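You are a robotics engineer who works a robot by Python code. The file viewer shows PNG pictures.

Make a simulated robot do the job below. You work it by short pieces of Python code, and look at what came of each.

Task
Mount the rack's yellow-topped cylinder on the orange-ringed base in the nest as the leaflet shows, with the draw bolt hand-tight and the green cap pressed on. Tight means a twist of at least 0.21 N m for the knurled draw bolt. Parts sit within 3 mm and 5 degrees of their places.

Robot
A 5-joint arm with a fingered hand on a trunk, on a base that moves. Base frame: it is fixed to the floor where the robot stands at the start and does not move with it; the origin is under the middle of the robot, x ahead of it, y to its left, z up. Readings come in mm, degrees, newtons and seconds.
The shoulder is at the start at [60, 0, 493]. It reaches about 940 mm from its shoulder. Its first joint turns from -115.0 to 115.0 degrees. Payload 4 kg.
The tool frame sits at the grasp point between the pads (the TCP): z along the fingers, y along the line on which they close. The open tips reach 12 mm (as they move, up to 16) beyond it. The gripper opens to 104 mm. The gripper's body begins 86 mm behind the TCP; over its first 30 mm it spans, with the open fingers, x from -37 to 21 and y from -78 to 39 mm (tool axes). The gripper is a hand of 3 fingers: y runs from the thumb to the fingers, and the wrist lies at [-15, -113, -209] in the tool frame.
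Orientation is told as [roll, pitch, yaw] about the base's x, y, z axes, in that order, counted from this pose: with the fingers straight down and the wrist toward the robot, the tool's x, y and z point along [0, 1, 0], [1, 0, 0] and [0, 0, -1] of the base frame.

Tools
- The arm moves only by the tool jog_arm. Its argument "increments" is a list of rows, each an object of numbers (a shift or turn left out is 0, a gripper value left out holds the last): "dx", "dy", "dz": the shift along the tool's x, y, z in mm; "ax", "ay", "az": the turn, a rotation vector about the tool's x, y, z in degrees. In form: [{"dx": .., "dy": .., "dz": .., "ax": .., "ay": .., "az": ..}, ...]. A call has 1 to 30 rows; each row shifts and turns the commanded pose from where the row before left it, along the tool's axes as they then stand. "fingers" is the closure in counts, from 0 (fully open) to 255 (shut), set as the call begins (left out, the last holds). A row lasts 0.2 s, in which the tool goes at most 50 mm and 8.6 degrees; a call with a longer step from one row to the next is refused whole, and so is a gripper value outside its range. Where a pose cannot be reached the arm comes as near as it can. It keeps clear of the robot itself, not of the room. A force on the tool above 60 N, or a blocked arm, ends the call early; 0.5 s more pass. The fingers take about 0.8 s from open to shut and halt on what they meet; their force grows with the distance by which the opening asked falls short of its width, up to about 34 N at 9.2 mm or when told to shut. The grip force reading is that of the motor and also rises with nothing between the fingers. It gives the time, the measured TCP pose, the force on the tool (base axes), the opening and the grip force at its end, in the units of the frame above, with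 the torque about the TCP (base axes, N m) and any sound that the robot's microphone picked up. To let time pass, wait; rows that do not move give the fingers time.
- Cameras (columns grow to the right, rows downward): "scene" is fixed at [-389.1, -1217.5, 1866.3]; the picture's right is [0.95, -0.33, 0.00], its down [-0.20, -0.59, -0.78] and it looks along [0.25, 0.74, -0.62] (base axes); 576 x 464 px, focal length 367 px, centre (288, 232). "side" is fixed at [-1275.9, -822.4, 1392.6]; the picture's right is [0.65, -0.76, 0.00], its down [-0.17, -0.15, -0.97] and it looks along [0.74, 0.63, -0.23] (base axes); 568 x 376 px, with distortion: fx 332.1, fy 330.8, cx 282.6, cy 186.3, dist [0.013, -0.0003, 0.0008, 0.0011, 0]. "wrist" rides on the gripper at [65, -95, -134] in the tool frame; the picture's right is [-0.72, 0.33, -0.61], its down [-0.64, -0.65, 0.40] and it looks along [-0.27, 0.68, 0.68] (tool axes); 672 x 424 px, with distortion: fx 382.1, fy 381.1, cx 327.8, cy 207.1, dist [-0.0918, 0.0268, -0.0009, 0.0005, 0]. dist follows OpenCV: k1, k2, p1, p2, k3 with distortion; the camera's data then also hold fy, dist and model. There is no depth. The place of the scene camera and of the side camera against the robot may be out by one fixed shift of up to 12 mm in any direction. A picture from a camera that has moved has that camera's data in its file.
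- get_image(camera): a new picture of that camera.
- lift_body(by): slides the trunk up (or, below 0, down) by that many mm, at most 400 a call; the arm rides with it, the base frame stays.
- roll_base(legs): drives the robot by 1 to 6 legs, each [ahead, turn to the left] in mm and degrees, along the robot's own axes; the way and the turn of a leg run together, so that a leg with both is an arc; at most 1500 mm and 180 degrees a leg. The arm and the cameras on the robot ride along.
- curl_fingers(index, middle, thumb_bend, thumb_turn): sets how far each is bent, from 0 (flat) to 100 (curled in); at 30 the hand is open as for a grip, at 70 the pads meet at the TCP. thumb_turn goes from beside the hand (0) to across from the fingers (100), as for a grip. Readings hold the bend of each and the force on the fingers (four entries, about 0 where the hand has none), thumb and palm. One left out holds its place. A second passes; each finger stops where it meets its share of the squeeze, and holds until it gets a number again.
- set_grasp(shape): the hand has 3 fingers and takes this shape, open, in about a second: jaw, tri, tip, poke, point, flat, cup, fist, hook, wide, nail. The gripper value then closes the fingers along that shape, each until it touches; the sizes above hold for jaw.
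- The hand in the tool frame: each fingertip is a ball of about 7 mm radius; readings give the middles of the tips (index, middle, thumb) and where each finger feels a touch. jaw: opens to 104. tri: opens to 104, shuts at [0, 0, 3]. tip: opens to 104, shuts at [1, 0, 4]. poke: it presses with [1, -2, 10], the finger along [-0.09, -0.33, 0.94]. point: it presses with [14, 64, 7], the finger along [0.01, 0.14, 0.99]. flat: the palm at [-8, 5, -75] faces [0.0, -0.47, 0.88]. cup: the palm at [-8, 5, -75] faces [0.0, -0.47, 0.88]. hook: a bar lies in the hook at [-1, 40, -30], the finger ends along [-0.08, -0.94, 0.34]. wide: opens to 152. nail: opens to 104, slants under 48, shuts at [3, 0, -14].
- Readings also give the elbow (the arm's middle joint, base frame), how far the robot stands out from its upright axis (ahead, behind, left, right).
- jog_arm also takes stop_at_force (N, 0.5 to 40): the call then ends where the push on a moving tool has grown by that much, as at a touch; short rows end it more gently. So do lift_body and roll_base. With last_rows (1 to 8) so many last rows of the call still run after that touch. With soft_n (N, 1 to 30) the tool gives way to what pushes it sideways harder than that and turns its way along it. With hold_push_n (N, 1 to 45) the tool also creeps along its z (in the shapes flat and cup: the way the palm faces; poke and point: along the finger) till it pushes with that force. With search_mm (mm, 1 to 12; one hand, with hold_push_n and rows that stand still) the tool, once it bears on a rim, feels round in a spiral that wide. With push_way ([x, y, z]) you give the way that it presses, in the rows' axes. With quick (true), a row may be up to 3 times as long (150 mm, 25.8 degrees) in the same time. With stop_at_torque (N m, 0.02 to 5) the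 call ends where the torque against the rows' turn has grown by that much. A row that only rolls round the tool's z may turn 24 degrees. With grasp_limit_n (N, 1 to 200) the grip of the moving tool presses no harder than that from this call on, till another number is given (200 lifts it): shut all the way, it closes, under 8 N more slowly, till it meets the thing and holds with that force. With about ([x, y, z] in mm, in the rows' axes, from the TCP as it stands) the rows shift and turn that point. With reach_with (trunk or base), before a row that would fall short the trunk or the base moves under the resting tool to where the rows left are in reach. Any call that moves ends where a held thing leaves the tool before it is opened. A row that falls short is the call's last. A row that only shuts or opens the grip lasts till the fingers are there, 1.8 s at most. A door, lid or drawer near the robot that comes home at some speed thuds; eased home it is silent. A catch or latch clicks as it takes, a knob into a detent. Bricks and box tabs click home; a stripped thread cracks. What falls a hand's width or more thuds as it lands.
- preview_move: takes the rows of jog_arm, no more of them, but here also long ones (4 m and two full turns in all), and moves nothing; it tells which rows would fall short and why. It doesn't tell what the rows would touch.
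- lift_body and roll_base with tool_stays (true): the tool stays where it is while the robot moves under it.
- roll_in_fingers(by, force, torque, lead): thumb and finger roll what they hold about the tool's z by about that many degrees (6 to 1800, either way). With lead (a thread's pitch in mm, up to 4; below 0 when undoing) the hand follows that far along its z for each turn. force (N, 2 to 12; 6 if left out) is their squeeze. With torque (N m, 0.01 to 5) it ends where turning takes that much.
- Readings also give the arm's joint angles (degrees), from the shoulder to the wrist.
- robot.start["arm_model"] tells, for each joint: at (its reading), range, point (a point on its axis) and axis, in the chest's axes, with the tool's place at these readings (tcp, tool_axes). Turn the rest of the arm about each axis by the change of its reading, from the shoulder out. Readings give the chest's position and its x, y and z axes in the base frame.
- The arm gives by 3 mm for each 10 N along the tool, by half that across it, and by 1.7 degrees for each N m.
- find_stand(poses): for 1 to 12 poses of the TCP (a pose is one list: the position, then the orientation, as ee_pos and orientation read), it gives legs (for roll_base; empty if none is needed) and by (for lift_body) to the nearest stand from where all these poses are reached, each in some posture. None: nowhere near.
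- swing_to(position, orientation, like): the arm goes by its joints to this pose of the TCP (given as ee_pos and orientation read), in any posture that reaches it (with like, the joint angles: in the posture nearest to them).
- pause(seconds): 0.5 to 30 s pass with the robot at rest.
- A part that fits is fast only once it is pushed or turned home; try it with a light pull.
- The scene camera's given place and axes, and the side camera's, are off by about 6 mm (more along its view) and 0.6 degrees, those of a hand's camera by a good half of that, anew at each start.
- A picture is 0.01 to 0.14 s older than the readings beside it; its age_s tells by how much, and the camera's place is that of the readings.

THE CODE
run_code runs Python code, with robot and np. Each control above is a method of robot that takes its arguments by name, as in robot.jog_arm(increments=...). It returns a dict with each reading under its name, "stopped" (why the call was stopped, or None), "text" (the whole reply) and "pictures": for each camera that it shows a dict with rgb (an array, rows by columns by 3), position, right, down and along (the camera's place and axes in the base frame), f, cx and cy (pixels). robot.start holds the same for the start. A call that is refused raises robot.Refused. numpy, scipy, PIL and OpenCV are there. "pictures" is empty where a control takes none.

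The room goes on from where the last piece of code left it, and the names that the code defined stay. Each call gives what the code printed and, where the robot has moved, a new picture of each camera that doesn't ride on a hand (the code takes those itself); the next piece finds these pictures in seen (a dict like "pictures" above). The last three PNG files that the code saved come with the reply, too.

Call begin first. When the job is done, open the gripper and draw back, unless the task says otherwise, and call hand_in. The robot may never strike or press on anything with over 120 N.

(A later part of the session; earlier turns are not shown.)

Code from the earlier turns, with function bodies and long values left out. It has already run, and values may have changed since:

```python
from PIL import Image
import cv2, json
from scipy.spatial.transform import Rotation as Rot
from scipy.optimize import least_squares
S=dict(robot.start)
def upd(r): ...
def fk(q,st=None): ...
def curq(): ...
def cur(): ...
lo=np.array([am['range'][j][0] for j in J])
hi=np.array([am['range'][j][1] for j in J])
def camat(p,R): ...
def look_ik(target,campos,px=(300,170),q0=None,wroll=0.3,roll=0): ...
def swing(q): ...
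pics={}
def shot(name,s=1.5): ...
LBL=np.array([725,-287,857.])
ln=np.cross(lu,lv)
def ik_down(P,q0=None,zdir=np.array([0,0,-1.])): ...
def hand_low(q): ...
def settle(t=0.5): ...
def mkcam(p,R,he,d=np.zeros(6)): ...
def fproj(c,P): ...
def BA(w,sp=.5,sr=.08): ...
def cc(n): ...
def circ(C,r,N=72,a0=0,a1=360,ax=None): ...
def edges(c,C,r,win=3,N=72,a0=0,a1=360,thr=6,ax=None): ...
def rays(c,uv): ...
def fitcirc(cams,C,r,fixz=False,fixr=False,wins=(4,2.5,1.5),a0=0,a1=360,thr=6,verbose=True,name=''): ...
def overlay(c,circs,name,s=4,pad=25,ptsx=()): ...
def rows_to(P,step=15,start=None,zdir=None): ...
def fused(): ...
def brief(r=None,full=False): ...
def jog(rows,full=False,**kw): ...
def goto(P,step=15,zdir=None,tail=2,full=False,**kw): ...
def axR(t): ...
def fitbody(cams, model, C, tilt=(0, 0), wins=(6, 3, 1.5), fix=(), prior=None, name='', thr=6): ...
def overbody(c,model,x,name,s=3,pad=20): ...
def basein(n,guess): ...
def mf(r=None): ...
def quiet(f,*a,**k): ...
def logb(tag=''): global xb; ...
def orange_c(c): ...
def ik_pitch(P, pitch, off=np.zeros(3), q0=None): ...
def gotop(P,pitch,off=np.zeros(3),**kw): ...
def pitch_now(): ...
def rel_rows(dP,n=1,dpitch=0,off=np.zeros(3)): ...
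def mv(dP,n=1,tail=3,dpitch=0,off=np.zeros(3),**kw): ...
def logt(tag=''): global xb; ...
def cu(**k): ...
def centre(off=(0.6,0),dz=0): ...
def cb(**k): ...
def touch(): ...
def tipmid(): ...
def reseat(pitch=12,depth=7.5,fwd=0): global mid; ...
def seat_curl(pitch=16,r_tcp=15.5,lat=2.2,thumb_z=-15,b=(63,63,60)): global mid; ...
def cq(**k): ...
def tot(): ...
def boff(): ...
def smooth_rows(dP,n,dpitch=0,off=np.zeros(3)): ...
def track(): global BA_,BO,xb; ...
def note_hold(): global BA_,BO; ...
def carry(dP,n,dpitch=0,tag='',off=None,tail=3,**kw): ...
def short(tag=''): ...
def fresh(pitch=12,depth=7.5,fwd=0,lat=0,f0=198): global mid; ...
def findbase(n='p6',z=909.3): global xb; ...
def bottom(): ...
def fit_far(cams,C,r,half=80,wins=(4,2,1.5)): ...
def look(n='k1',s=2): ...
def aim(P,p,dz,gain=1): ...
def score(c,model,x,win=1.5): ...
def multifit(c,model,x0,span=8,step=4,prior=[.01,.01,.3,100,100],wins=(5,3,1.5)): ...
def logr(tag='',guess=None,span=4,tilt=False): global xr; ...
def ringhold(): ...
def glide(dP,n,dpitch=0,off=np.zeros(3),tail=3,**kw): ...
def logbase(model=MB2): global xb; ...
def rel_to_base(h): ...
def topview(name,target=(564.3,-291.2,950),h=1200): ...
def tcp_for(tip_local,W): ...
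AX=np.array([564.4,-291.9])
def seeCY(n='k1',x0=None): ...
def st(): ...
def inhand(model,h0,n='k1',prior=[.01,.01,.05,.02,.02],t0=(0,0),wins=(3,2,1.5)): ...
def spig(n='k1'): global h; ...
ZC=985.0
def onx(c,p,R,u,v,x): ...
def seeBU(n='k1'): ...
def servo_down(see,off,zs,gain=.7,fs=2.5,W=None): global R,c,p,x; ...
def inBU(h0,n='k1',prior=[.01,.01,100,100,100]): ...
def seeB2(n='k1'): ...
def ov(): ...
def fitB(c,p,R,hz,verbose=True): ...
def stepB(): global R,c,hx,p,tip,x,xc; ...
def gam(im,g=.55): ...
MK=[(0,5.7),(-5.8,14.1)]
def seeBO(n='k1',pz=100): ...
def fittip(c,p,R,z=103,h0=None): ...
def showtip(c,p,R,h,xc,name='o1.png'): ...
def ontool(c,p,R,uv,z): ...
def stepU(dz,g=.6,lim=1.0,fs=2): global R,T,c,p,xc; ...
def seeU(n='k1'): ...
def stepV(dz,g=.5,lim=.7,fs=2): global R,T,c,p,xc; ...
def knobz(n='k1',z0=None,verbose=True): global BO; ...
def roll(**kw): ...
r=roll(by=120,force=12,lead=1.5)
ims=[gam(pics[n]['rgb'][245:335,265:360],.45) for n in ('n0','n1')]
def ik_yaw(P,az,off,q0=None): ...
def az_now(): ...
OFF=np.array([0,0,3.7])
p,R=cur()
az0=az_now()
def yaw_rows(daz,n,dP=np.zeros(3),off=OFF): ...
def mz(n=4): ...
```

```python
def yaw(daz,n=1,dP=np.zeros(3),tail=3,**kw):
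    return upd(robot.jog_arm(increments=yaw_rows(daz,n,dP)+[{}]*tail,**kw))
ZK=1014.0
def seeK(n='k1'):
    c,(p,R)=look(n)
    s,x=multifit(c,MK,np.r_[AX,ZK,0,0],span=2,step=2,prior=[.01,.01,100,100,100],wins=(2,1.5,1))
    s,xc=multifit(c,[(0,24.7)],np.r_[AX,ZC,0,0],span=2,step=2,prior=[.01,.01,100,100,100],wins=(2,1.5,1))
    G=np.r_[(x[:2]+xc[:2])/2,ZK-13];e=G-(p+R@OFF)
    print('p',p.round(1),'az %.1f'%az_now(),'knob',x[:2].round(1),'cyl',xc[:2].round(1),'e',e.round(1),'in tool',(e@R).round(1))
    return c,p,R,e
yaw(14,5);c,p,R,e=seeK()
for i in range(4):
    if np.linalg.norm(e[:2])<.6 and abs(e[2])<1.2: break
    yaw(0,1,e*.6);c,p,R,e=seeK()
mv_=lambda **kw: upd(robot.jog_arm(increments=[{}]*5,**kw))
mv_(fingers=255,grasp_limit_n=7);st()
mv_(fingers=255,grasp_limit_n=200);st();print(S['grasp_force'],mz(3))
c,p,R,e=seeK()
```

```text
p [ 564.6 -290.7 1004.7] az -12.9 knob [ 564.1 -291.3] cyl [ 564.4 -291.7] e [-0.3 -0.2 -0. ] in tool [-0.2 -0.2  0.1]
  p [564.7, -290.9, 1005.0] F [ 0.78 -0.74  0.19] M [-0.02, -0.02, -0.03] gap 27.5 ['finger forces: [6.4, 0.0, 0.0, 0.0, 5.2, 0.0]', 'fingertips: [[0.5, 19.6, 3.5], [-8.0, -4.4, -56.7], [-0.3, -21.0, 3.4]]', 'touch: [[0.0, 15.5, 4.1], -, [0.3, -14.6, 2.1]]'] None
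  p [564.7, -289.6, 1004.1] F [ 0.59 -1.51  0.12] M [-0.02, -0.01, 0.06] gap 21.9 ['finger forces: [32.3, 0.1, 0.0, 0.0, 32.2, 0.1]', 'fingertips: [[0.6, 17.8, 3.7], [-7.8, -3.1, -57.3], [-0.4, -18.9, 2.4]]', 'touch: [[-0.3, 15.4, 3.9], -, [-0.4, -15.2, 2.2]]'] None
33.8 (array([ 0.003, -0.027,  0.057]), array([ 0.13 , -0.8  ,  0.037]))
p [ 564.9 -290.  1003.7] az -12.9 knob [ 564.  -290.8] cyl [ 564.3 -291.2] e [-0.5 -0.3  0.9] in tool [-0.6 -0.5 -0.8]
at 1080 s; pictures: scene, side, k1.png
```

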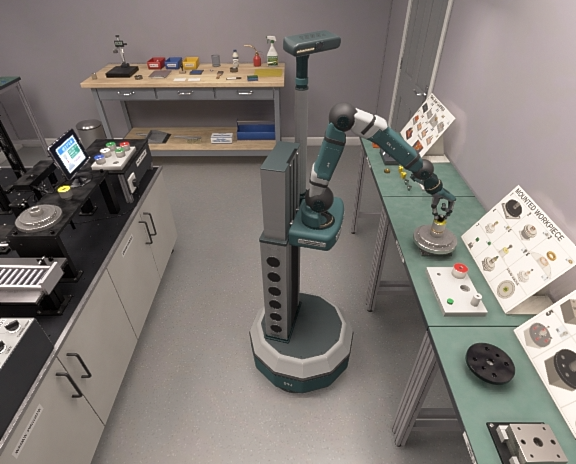

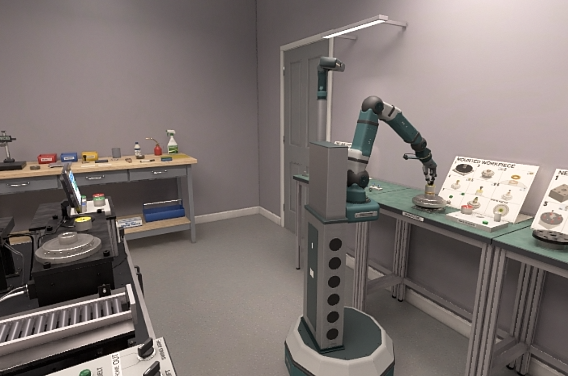

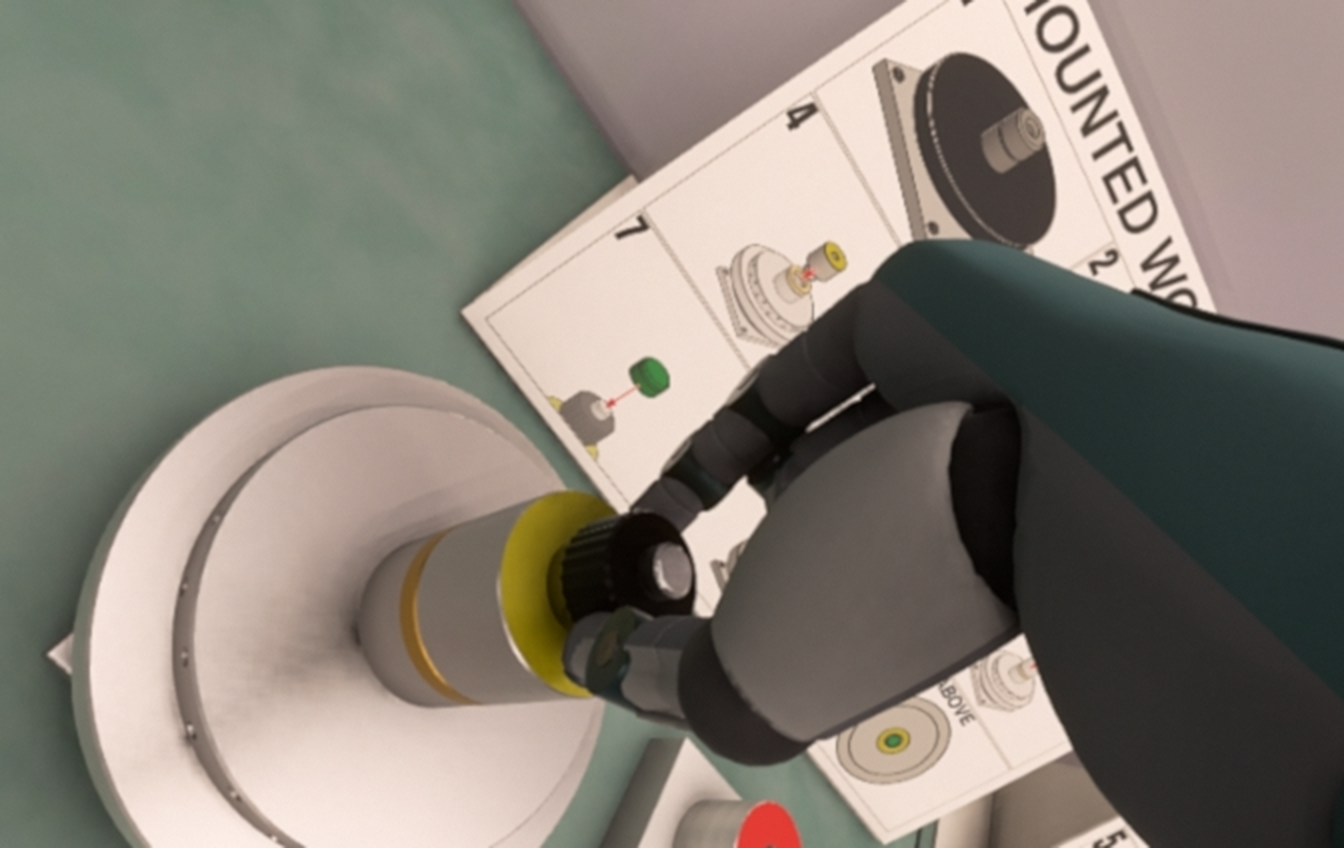

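```python
def knurl(c,p,R,zc=None):
    # brightness round the knob's side, by world angle
    x=quiet(fitbody,[c],MK,np.r_[AX,ZK],prior=[.01,.01,100,100,100],wins=(3,2,1.5,1))
    a0=np.degrees(np.arctan2(*(c['position']-x[:3])[1::-1]));A=np.arange(a0-75,a0+5,.5)
    g=c['rgb'].astype(np.float32).mean(2);v=0
    for dz in (-9,-11,-13,-15,-17):
        P=np.c_[x[0]+14.1*np.cos(np.radians(A)),x[1]+14.1*np.sin(np.radians(A)),np.full(len(A),ZK+dz)]
        uv=fproj(c,P).astype(np.float32);v=v+cv2.remap(g,uv[None,:,0],uv[None,:,1],cv2.INTER_CUBIC)[0]
    from scipy.ndimage import gaussian_filter1d as gf
    v=v/gf(v,12)-1;w=np.hanning(len(A))
    return A,v*w
A,v=knurl(c,p,R)
sp=[(n,abs((v*np.exp(1j*n*np.radians(A))).sum())) for n in range(18,44,2)];print([(n,round(s,1)) for n,s in sp])
NK=max(sp,key=lambda t:t[1])[0]
def kphase(c,p,R):
    A,v=knurl(c,p,R);return np.degrees(np.angle((v*np.exp(1j*NK*np.radians(A))).sum()))/NK
print(NK,kphase(c,p,R))
log=[]
for i in range(14):
    F=mf();yaw(-2,1,np.clip(F*[.15,.15,.15],-.4,.4))
    M,F=mz(3);c,(p,R)=look('k1')
    L=[l for l in S['text'].split('\n') if l.startswith(('finger forces','fingertips','sound'))]
    print('az %.1f'%az_now(),'M',M,'F',F.round(1),'ph %.1f'%kphase(c,p,R),L,S['stopped']);log.append(M[2])
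    if M[2]>0.29 or S['finger_gap']<18: break
```

```text
[(18, np.float64(3.4)), (20, np.float64(6.0)), (22, np.float64(8.6)), (24, np.float64(10.5)), (26, np.float64(11.0)), (28, np.float64(9.7)), (30, np.float64(7.2)), (32, np.float64(4.3)), (34, np.float64(2.1)), (36, np.float64(0.7)), (38, np.float64(0.0)), (40, np.float64(0.4)), (42, np.float64(0.6))]
26 -6.841196655270077
az -14.7 M [ 0.    -0.033  0.117] F [-0.1 -1.9  0.1] ph -6.6 ['finger forces: [31.8, 0.0, 0.1, 0.0, 31.9, 0.0]', 'fingertips: [[0.6, 17.8, 3.7], [-7.8, -3.1, -57.3], [-0.4, -18.9, 2.4]]'] None
az -16.7 M [-0.01  -0.063  0.2  ] F [ 1.2 -0.8 -2.2] ph 6.6 ['finger forces: [32.5, 0.0, 0.1, 0.0, 30.8, 0.0]', 'fingertips: [[0.6, 17.8, 3.7], [-7.8, -3.1, -57.3], [-0.9, -18.8, 1.5]]'] None
az -18.8 M [-0.023 -0.017  0.273] F [ 1.9  1.5 -2.1] ph 6.1 ['finger forces: [32.6, 0.0, 0.0, 0.0, 29.2, 0.1]', 'fingertips: [[0.2, 17.6, 4.4], [-7.8, -3.1, -57.3], [-0.4, -19.2, 1.8]]'] None
az -20.5 M [-0.01  -0.013  0.323] F [2.2 1.1 0. ] ph 6.4 ['finger forces: [33.1, 0.0, 0.0, 0.1, 28.7, 0.1]', 'fingertips: [[0.2, 17.6, 4.4], [-7.8, -3.1, -57.3], [-0.4, -19.2, 1.8]]'] None
at 1091 s; pictures: scene, side, k1.png
```

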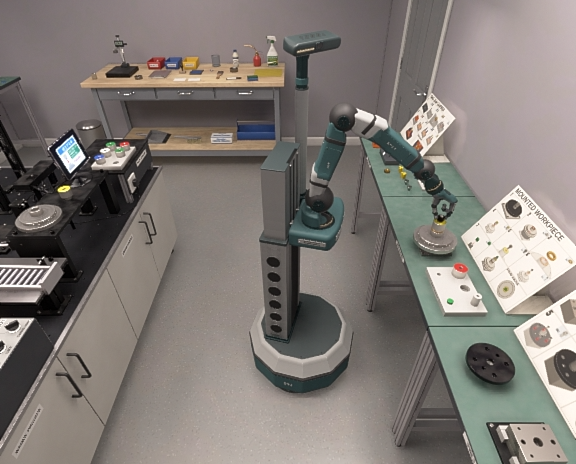

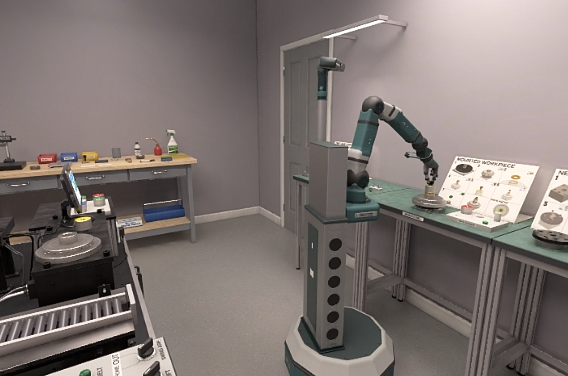

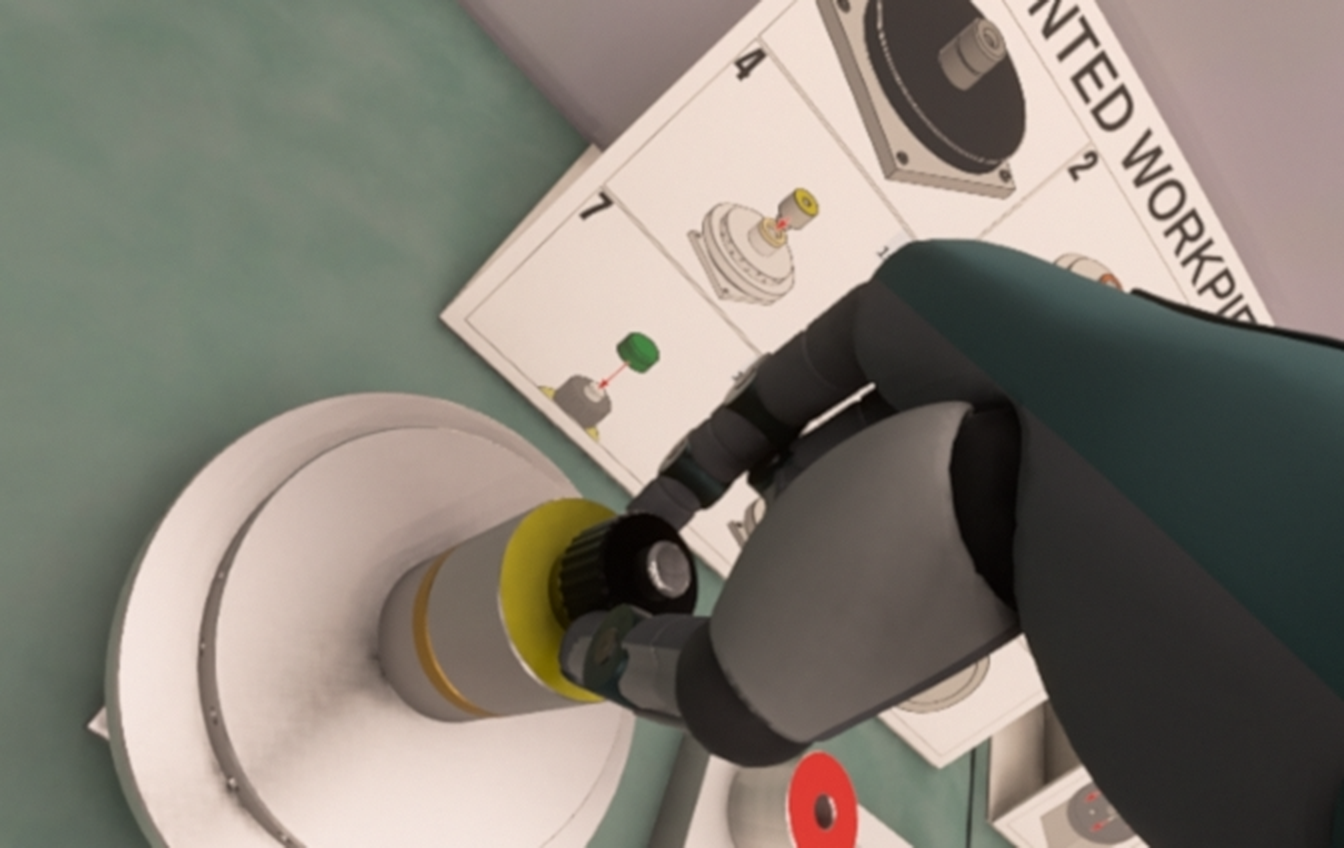

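```python
print(mz(8))
shot('n2',2)
def unwrap(n):
    c=cc(n);x=quiet(fitbody,[c],MK,np.r_[AX,ZK],prior=[.01,.01,100,100,100],wins=(3,2,1.5,1))
    A=np.arange(40,200,.2);Z=np.arange(-3,-26,-.15)
    AA,ZZ=np.meshgrid(A,Z);P=np.c_[x[0]+14.1*np.cos(np.radians(AA.ravel())),x[1]+14.1*np.sin(np.radians(AA.ravel())),ZK+ZZ.ravel()]
    uv=fproj(c,P).astype(np.float32).reshape(len(Z),len(A),2)
    return gam(cv2.remap(c['rgb'],uv[...,0],uv[...,1],cv2.INTER_CUBIC),.45)
Image.fromarray(np.vstack([unwrap(n) for n in ('n0','n1','n2')])).resize((1440,830),Image.BICUBIC).save('o1.png')
for n in ('n0','n1','n2'): print(n,kphase(cc(n),0,0))
```

```text
(array([-0.007, -0.015,  0.328]), array([2.163, 0.574, 0.139]))
n0 -6.818905141615956
n1 -5.918376794182392
n2 6.008343752371534
at 1095 s; pictures: scene, side, n2.png, o1.png
```

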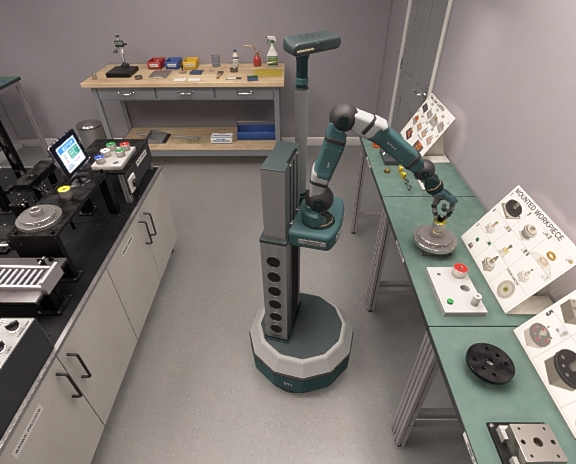

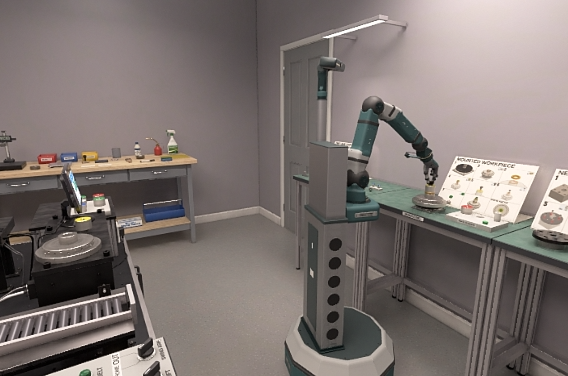

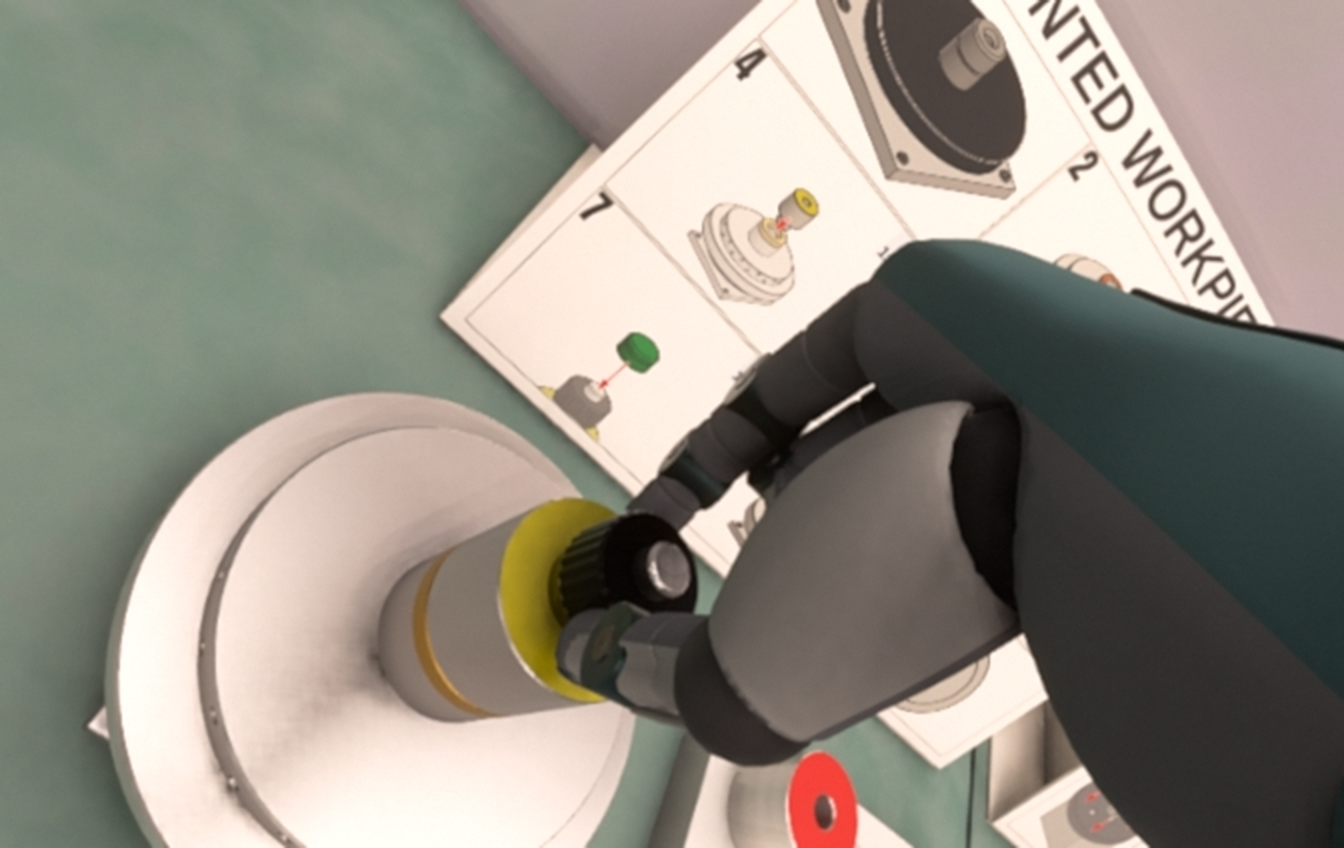

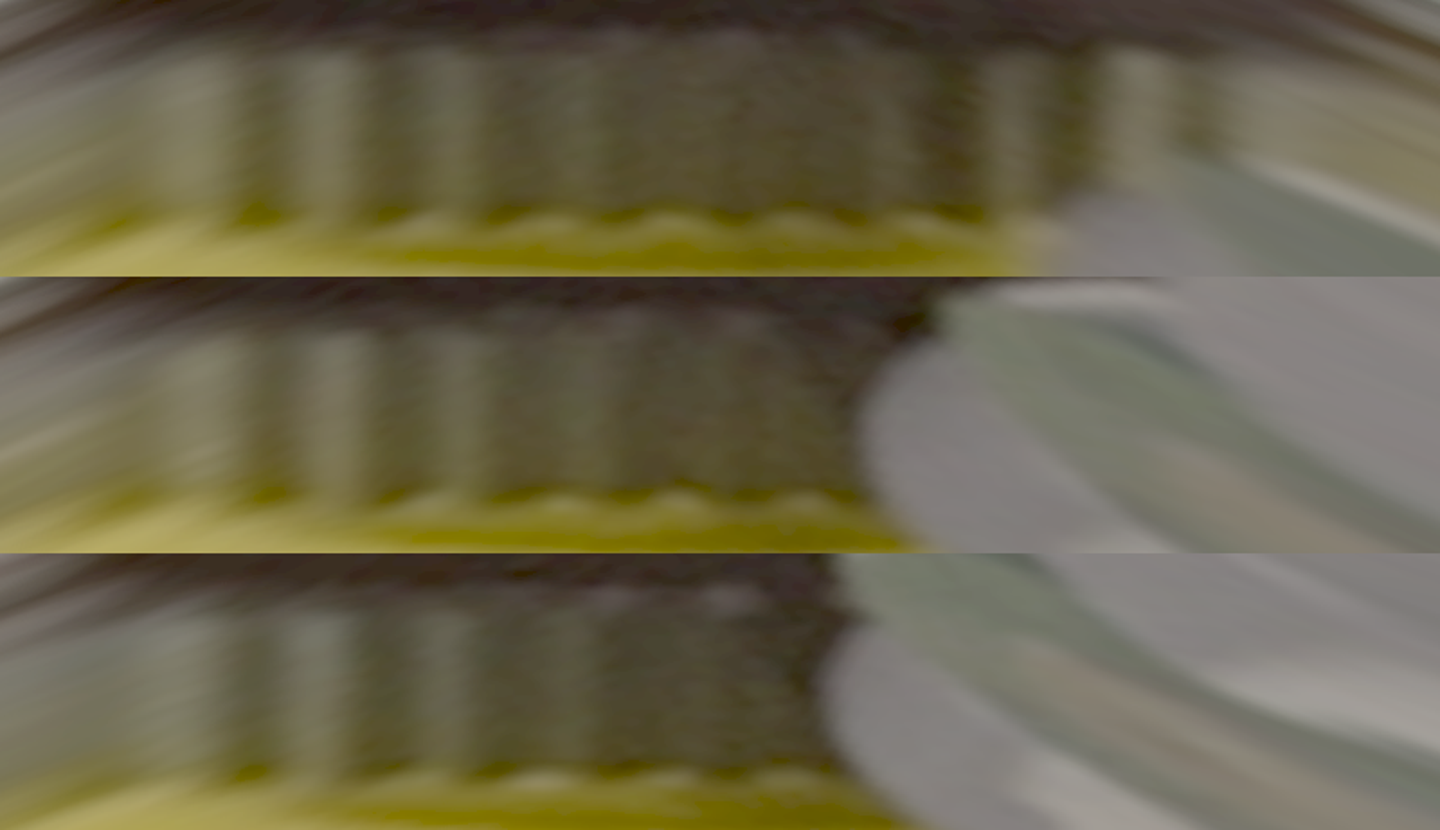

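```python
mv_(fingers=150);st()
yaw(-6.4,4,[0,0,30]);glide([0,0,60],6);st()
r=upd(robot.set_grasp(shape='nail'));mv_(fingers=165)
for cp in ([420,-220,1030],[400,-260,1010],[430,-180,1010],[390,-300,1020]):
    for px in ((200,150),(336,100),(120,250)):
        q=look_ik(np.r_[AX,992],np.array(cp,float),px=px,wroll=.05,roll=0,q0=curq())
        pp,RR=fk(q);cm=camat(pp,RR)
        print(cp,px,q.round(0),np.round(hand_low(q)),pp.round(0),cm['position'].round(0),'stack in tool',((np.r_[AX,1000]-pp)@RR).round(0))
```

```text
p [563.2, -290.9, 1005.3] F [ 0.5   0.27 -0.32] M [0.01, 0.05, 0.02] gap 43.3 ['finger forces: [0.0, 0.0, 0.0, 0.0, 0.0, 0.1]', 'fingertips: [[-0.4, 29.0, 4.2], [-8.8, -3.8, -47.8], [1.0, -30.1, 2.6]]'] None
  p [564.9, -292.9, 1095.5] F [-0.03  0.18 -0.09] M [-0.02, -0.03, -0.03] gap 43.5 ['finger forces: [0.0, 0.0, 0.0, 0.0, 0.1, 0.0]', 'fingertips: [[-0.4, 29.0, 4.2], [-8.8, -3.8, -47.8], [1.0, -30.1, 2.6]]'] None
[420, -220, 1030] (200, 150) [ -3.   2. 146. -46. -43.] [979. 167.] [ 540. -352. 1036.] [ 420. -219. 1030.] stack in tool [ 72.  12. -12.]
[420, -220, 1030] (336, 100) [ -1.   6. 140. -21. -34.] [930. 139.] [ 519. -354.  965.] [ 420. -220. 1030.] stack in tool [ 46.  45. -54.]
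[420, -220, 1030] (120, 250) [ -22.    5.  146.  -43. -121.] [965. 149.] [ 599. -226. 1032.] [ 421. -218. 1030.] stack in tool [ 68. -40.  19.]
[400, -260, 1010] (200, 150) [ -15.    7.  146.  -58. -104.] [981. 152.] [ 586. -290. 1067.] [ 420. -243. 1018.] stack in tool [ 69.  -1. -15.]
[400, -260, 1010] (336, 100) [ -4.   6. 143. -42. -78.] [971. 144.] [ 544. -365. 1022.] [ 400. -259. 1010.] stack in tool [ 42.  46. -49.]
[400, -260, 1010] (120, 250) [ -21.   25.  146.  -63. -171.] [850. 106.] [ 605. -222.  962.] [ 433. -247. 1003.] stack in tool [ 72. -52.  -3.]
[430, -180, 1010] (200, 150) [  1.  10. 146. -54. -14.] [940. 161.] [ 532. -363.  997.] [ 435. -215. 1020.] stack in tool [ 74.   5. -23.]
[430, -180, 1010] (336, 100) [ -1.  11. 146. -39.  -3.] [894. 140.] [ 519. -325.  933.] [ 433. -190. 1014.] stack in tool [ 49.  48. -54.]
[430, -180, 1010] (120, 250) [-14.   3. 146. -56. -73.] [981. 169.] [ 585. -285. 1073.] [ 434. -203. 1022.] stack in tool [ 67. -35.  12.]
[390, -300, 1020] (200, 150) [ -18.    9.  146.  -56. -125.] [971. 143.] [ 597. -266. 1058.] [ 422. -248. 1027.] stack in tool [ 70.  -4. -15.]
[390, -300, 1020] (336, 100) [  -9.    8.  146.  -56. -115.] [980. 150.] [ 564. -333. 1062.] [ 398. -281. 1023.] stack in tool [ 42.  44. -44.]
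[390, -300, 1020] (120, 250) [ -8.  39. 146. -79. 122.] [833. 102.] [ 563. -281.  908.] [ 417. -252. 1008.] stack in tool [ 80. -44.   8.]
at 1104 s; pictures: scene, side
```

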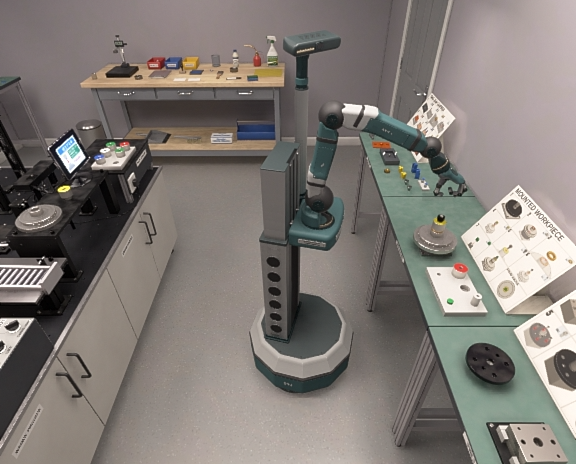

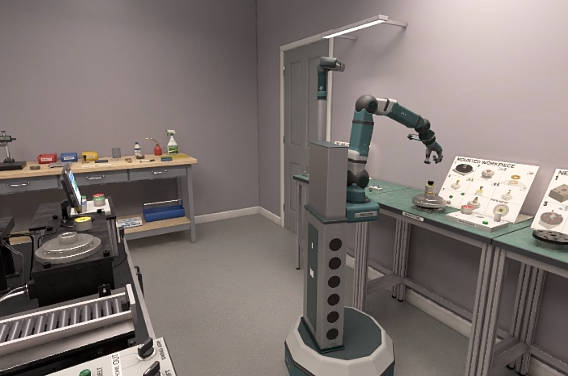

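```python
rng=np.random.default_rng(0)
BOX=np.array([[x,y,z] for x in(-37,-6,24) for y in(-78,-40,0,40,60) for z in (-129,-90,-45,0)]+[[65+a,-95+b,-134+c] for a in(-30,30) for b in(-30,30) for c in(-30,30)]+[[-15+a,-113+b,-209+c] for a in(-50,50) for b in(-50,50) for c in(-50,50)])
def evalq(q,zt=993):
    p,R=fk(q);cm=camat(p,R);W=p+BOX@R.T;T=np.r_[AX,zt];d=cm['position']-T
    if -d@cm['along']<50: return None
    uv=fproj(cm,T)[0];el=np.degrees(np.arcsin(d[2]/np.linalg.norm(d)))
    cl=np.hypot(np.maximum(np.linalg.norm(W[:,:2]-AX,axis=1)-25,0),np.maximum(W[:,2]-1020,0)).min()
    return uv,el,np.linalg.norm(d),W[:,2].min(),cl,((W-LBL)@ln).min()
res=[]
for i in range(60000):
    q=np.array([rng.uniform(-25,25),rng.uniform(-5,40),rng.uniform(100,140),rng.uniform(-70,30),rng.uniform(-100,60)])
    e=evalq(q)
    if e is None: continue
    uv,el,dist,low,cl,lf=e
    if 60<uv[0]<260 and 60<uv[1]<330 and dist<260 and low>955 and cl>45 and lf>60: res.append((el+dist*.05,q,e))
res.sort(key=lambda t:t[0])
for s,q,e in res[:8]: print(q.round(0),[np.round(v) for v in e],fk(q)[0].round(0))
```

```text
[  1.   8. 138. -45. -32.] [array([86., 82.]), np.float64(22.0), np.float64(125.0), np.float64(982.0), np.float64(45.0), np.float64(157.0)] [ 557. -402. 1037.]
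[  1.   5. 137. -33. -36.] [array([136.,  80.]), np.float64(24.0), np.float64(142.0), np.float64(986.0), np.float64(46.0), np.float64(160.0)] [ 546. -393. 1032.]
[  2.   3. 140. -35. -23.] [array([ 91., 130.]), np.float64(28.0), np.float64(152.0), np.float64(986.0), np.float64(55.0), np.float64(176.0)] [ 535. -389. 1035.]
[ -21.   -4.  138.  -17. -100.] [array([ 84., 226.]), np.float64(31.0), np.float64(189.0), np.float64(1030.0), np.float64(48.0), np.float64(186.0)] [ 603. -238. 1075.]
[  4.   4. 139. -20.  -2.] [array([141., 129.]), np.float64(33.0), np.float64(156.0), np.float64(958.0), np.float64(48.0), np.float64(169.0)] [ 513. -375.  986.]
[ -2.  -2. 138. -29. -38.] [array([ 91., 159.]), np.float64(32.0), np.float64(168.0), np.float64(1021.0), np.float64(47.0), np.float64(184.0)] [ 550. -367. 1068.]
[ -1.  -1. 137. -29. -39.] [array([ 80., 142.]), np.float64(33.0), np.float64(160.0), np.float64(1020.0), np.float64(51.0), np.float64(177.0)] [ 554. -375. 1066.]
[ -15.    3.  135.  -32. -100.] [array([108.,  83.]), np.float64(34.0), np.float64(142.0), np.float64(1032.0), np.float64(54.0), np.float64(148.0)] [ 625. -301. 1090.]
at 1104 s; pictures: none, as the robot has not moved
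```

```python
def ok(q):
    if np.any(q<lo+4) or np.any(q>hi-4): return None
    e=evalq(q)
    if e is None: return None
    uv,el,dist,low,cl,lf=e
    if 50<uv[0]<300 and 45<uv[1]<300 and dist<260 and low>950 and cl>45 and lf>60: return el+dist*.02,e
best=[(ok(q)[0],q,e) for s,q,e in res[:5] if ok(q)]
out=[]
for s,q,e in best:
    for i in range(2500):
        q2=q+rng.normal(size=5)*rng.choice([.5,2,5]);o=ok(q2)
        if o and o[0]<s: s,q,e=o[0],q2,o[1]
    out.append((s,q,e));print(q.round(0),[np.round(v) for v in e],fk(q)[0].round(0),camat(*fk(q))['position'].round(0))
qs=min(out,key=lambda t:t[0])[1]
```

```text
[  2.  10. 143. -56. -35.] [array([160.,  45.]), np.float64(9.0), np.float64(135.0), np.float64(962.0), np.float64(46.0), np.float64(169.0)] [ 539. -399. 1026.] [ 437. -253. 1013.]
[  2.   6. 143. -44. -34.] [array([187.,  45.]), np.float64(12.0), np.float64(151.0), np.float64(963.0), np.float64(47.0), np.float64(171.0)] [ 525. -394. 1014.] [ 424. -246. 1025.]
[  3.   6. 142. -39. -26.] [array([194.,  47.]), np.float64(14.0), np.float64(152.0), np.float64(950.0), np.float64(45.0), np.float64(168.0)] [ 518. -391.  997.] [ 425. -242. 1030.]
[ -25.   -5.  143.  -21. -104.] [array([ 65., 295.]), np.float64(23.0), np.float64(199.0), np.float64(1006.0), np.float64(45.0), np.float64(197.0)] [ 592. -202. 1054.] [ 416. -184. 1071.]
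[  4.   7. 143. -43. -22.] [array([158.,  47.]), np.float64(15.0), np.float64(148.0), np.float64(950.0), np.float64(54.0), np.float64(171.0)] [ 518. -397. 1000.] [ 429. -245. 1030.]
at 1104 s; pictures: none, as the robot has not moved
```

```python
def clear(q):
    p,R=fk(q);W=p+BOX@R.T
    cl=np.hypot(np.maximum(np.linalg.norm(W[:,:2]-AX,axis=1)-25,0),np.maximum(W[:,2]-1025,0)).min()
    return W[:,2].min(),cl,((W-LBL)@ln).min()
def pathclear(a,b): return np.min([clear(a+(b-a)*t) for t in np.linspace(0,1,30)],0).round(0)
qs=out[0][1];qm=qs+[2,-14,-3,0,0]
print(pathclear(curq(),qm),pathclear(qm,qs))
assert pathclear(curq(),qm)[1]>30 and pathclear(qm,qs)[1]>30
swing(qm);swing(qs);settle()
c,(p,R)=look('s1')
def rect(n,name,z0=915,z1=1030,w=45,s=9):
    c=cc(n);d=c['position'][:2]-AX;d/=np.linalg.norm(d);t=np.array([-d[1],d[0]])
    U,Z=np.meshgrid(np.arange(-w,w,1/s),np.arange(z1,z0,-1/s))
    P=np.c_[AX[0]+U.ravel()*t[0],AX[1]+U.ravel()*t[1],Z.ravel()]
    uv=fproj(c,P).astype(np.float32).reshape(*U.shape,2)
    im=gam(cv2.remap(c['rgb'],uv[...,0],uv[...,1],cv2.INTER_CUBIC),.7).copy()
    for z in range(int(z0/10+1)*10,z1,10):
        y=int((z1-z)*s);cv2.line(im,(0,y),(25,y),(0,0,255),1);cv2.putText(im,str(z),(28,y+5),0,.5,(0,0,255),1)
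    Image.fromarray(im).save(name)
rect('s1','o1.png')
```

```text
[1069.   48.  173.] [962.  44. 169.]
{'stopped': None, 'time_s': 1106.3, 'ee_pos': [532.8, -416.9, 1179.3], 'orientation': [-58.4, -48.5, 5.5], 'contact_force': [-0.3, -0.1, 0.6], 'moment': [-0.01, 0.02, -0.01], 'finger_gap': 36.1, 'grasp_force': 0.1, 'joint angles': [3.8, -4.0, 0.0, 139.8, 0.0, -55.8, -35.0], 'robot x, y, heading': [77.6, -51.8, -34.5], 'chest position': [74.8, -50.5, 1063.2]}
{'stopped': None, 'time_s': 1107.5, 'ee_pos': [538.3, -399.0, 1025.7], 'orientation': [-44.1, -35.6, -2.4], 'contact_force': [0.5, -0.4, 0.8], 'moment': [0.01, 0.0, -0.04], 'finger_gap': 36.1, 'grasp_force': 0.1, 'joint angles': [1.9, 10.3, 0.0, 142.9, 0.0, -56.6, -34.8], 'robot x, y, heading': [77.6, -51.8, -34.5], 'chest position': [74.8, -50.4, 1063.2]}
at 1108 s; pictures: scene, side, s1.png, o1.png
```

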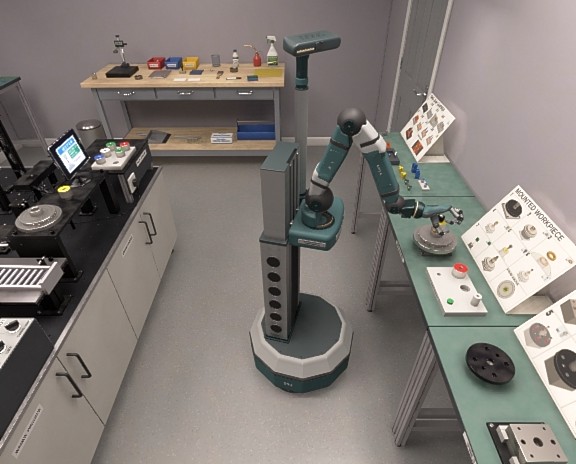

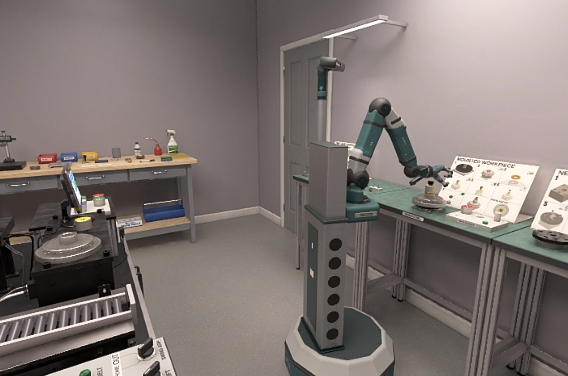

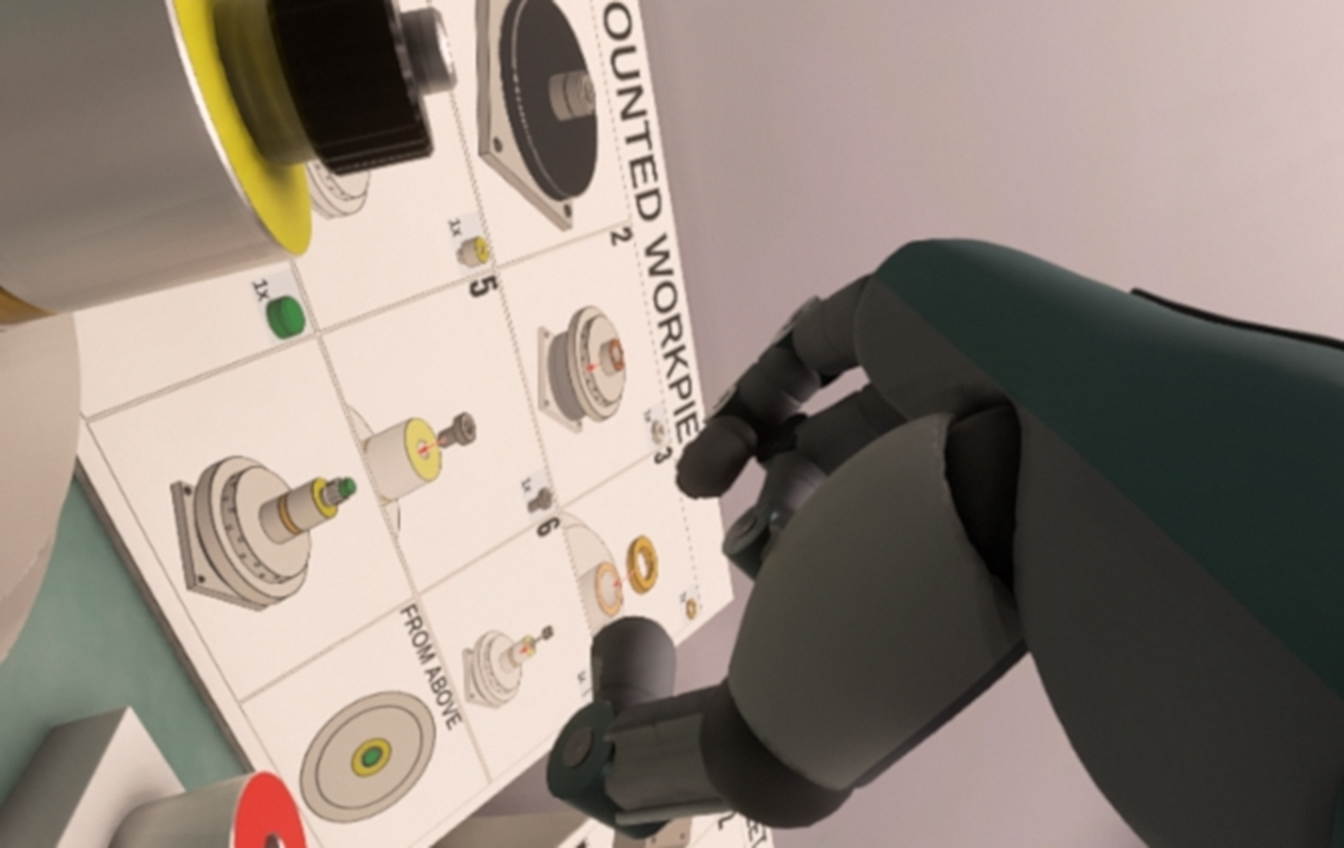

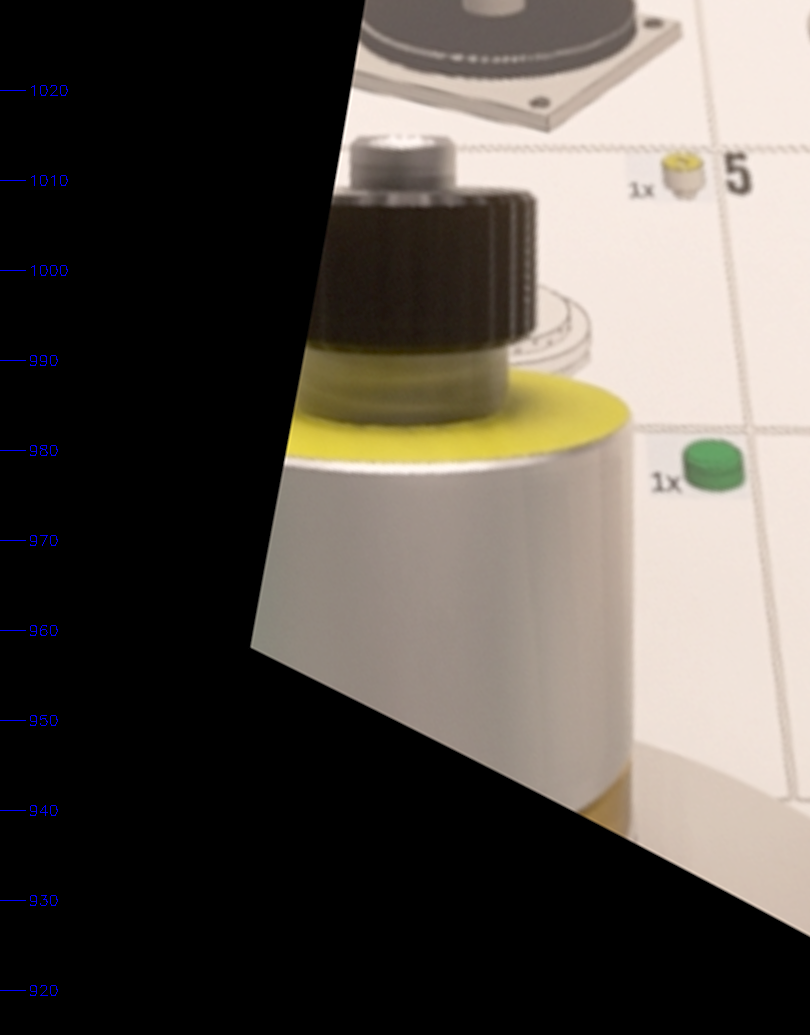

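```python
CA=np.array([415.6,-586.5,881.])
q1=ik_down(np.array([450,-470,1100.]))
print(pathclear(qm,q1))
quiet(swing,qm);quiet(swing,q1)
quiet(swing,ik_down(CA+[0,0,130]));settle()
c1,(p,R)=look('c1')
quiet(goto,CA+[-25,-30,45],step=10,stop_at_force=5);settle()
c2,(p,R)=look('c2')
quiet(goto,CA+[0,0,25],step=10,stop_at_force=5);settle()
c3,(p,R)=look('c3')
x=fitcirc([c1,c2,c3,cc('d1')],CA,10,name='top',wins=(2,1.5,1))
ims=[overlay(c,[np.r_[x[:3],x[3]]],None,s=10,pad=14) for c in (c2,c3)]
for i in range(2): Image.fromarray(ims[i]).save('o%d.png'%(i+1))
```

```text
[1069.   94.  203.]
top [ 416.03 -586.48  881.4    10.2 ] n 225 mad 0.21
at 1121 s; pictures: scene, side, c3.png, o1.png, o2.png
```

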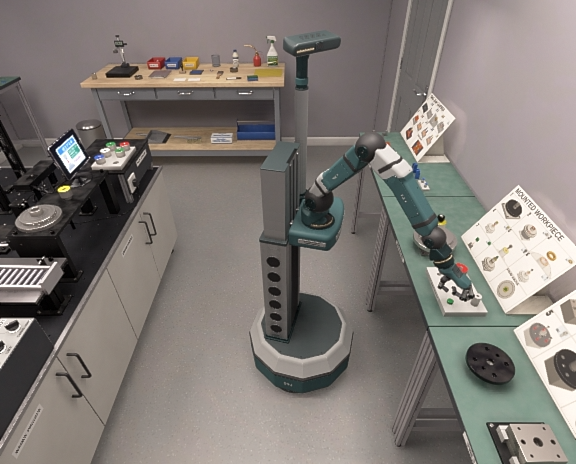

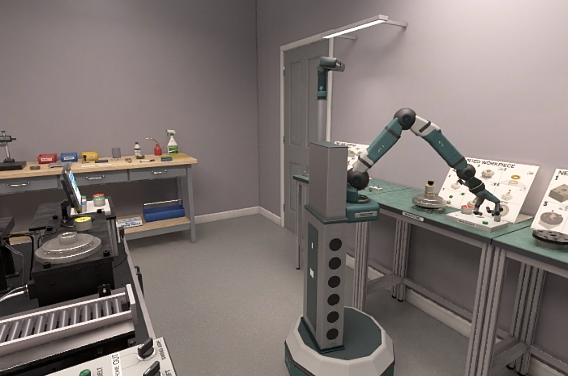

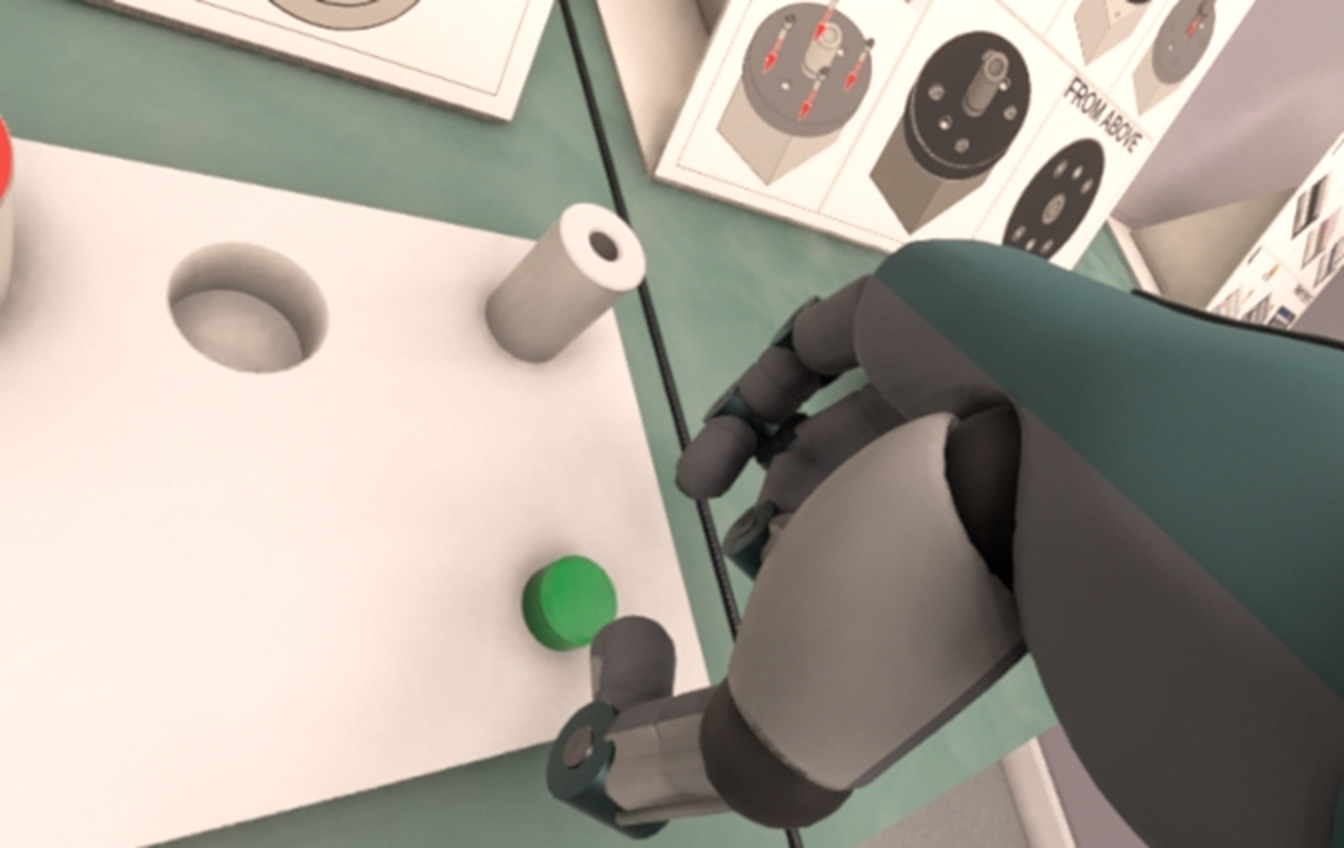

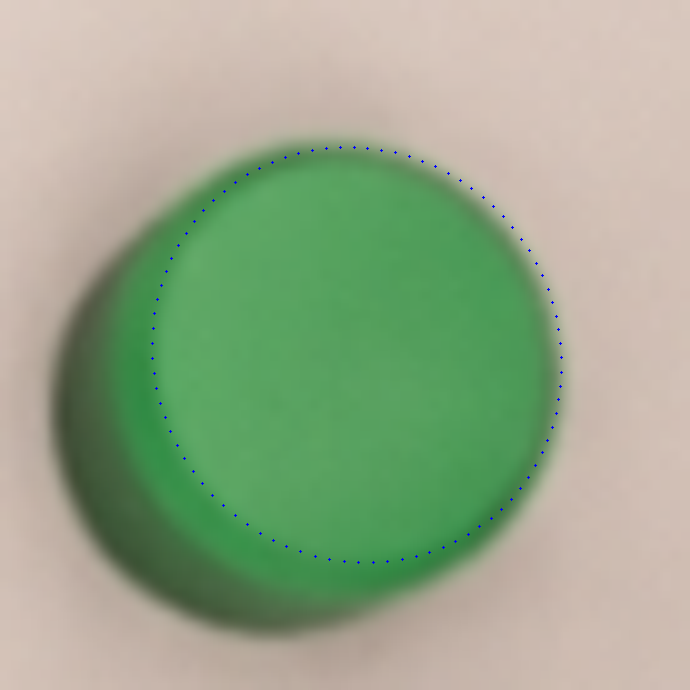

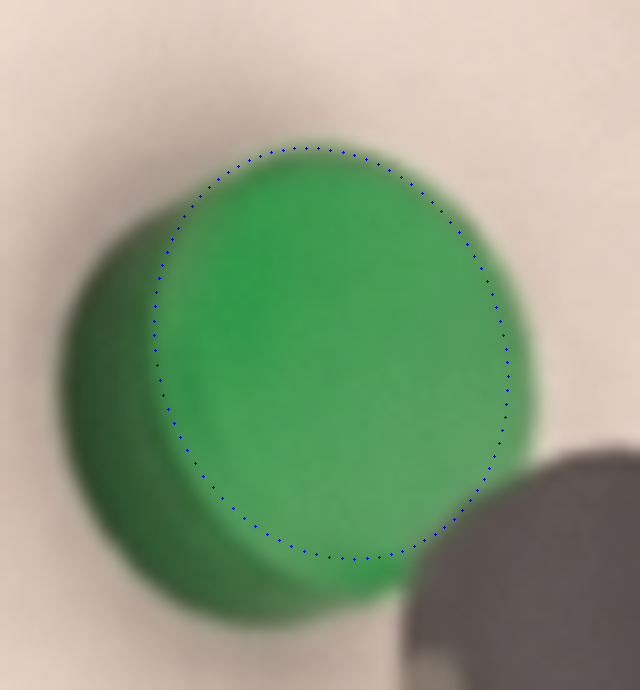

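```python
from scipy.spatial import ConvexHull
from scipy.ndimage import map_coordinates
def greenpts(c,C):
    uv0=fproj(c,C)[0];im=c['rgb'].astype(float);g=(im[...,1]-im[...,0])/(im.sum(2)+30)*3
    lum=im.mean(2);pts=[]
    for a in np.radians(np.arange(0,360,4)):
        rr=np.arange(6,45,.2);u=uv0[0]+rr*np.cos(a);v=uv0[1]+rr*np.sin(a)
        r_=map_coordinates(im[...,0],[v,u],order=1);gg=map_coordinates(g,[v,u],order=1)
        out=np.where(gg<0.03)[0]
        if not len(out): continue
        i=out[0]
        if i+12>=len(rr) or i<20: continue
        lo_,hi_=r_[i-18],r_[i+10]
        if hi_-lo_<50: continue
        j=i-18+np.argmax(r_[i-18:i+11]>(lo_+hi_)/2);pts.append((u[j],v[j]))
    return np.array(pts)
def capres(c,pts,B,Rr,H,ch,tilt=(0,0)):
    A=axR(np.array(tilt,float))
    uv=np.vstack([fproj(c,circ(B+A[:,2]*z,r,48,ax=A)) for z,r in ((0,Rr),(H-ch,Rr),(H,Rr-ch))])
    eq=ConvexHull(uv).equations
    return (pts@eq[:,:2].T+eq[:,2]).max(1)
cs=[c1,c2,c3,cc('d1')];PT=[greenpts(c,CA-[0,0,3]) for c in cs];print([len(t) for t in PT])
def f(x): return np.concatenate([capres(c,t,np.r_[x[3+2*i:5+2*i],872.8],*x[:3]) for i,(c,t) in enumerate(zip(cs,PT))])
s=least_squares(f,np.r_[11,9,1.5,np.tile(CA[:2],4)],loss='cauchy',f_scale=.3);print(s.x.round(2),np.median(abs(s.fun)))
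CP=s.x[:3]
```

```text
[90, 90, 78, 90]
[  11.09   11.69    2.46  416.37 -585.49  415.84 -584.97  415.04 -586.32  416.6  -585.17] 0.09271186969414913
at 1121 s; pictures: none, as the robot has not moved
```

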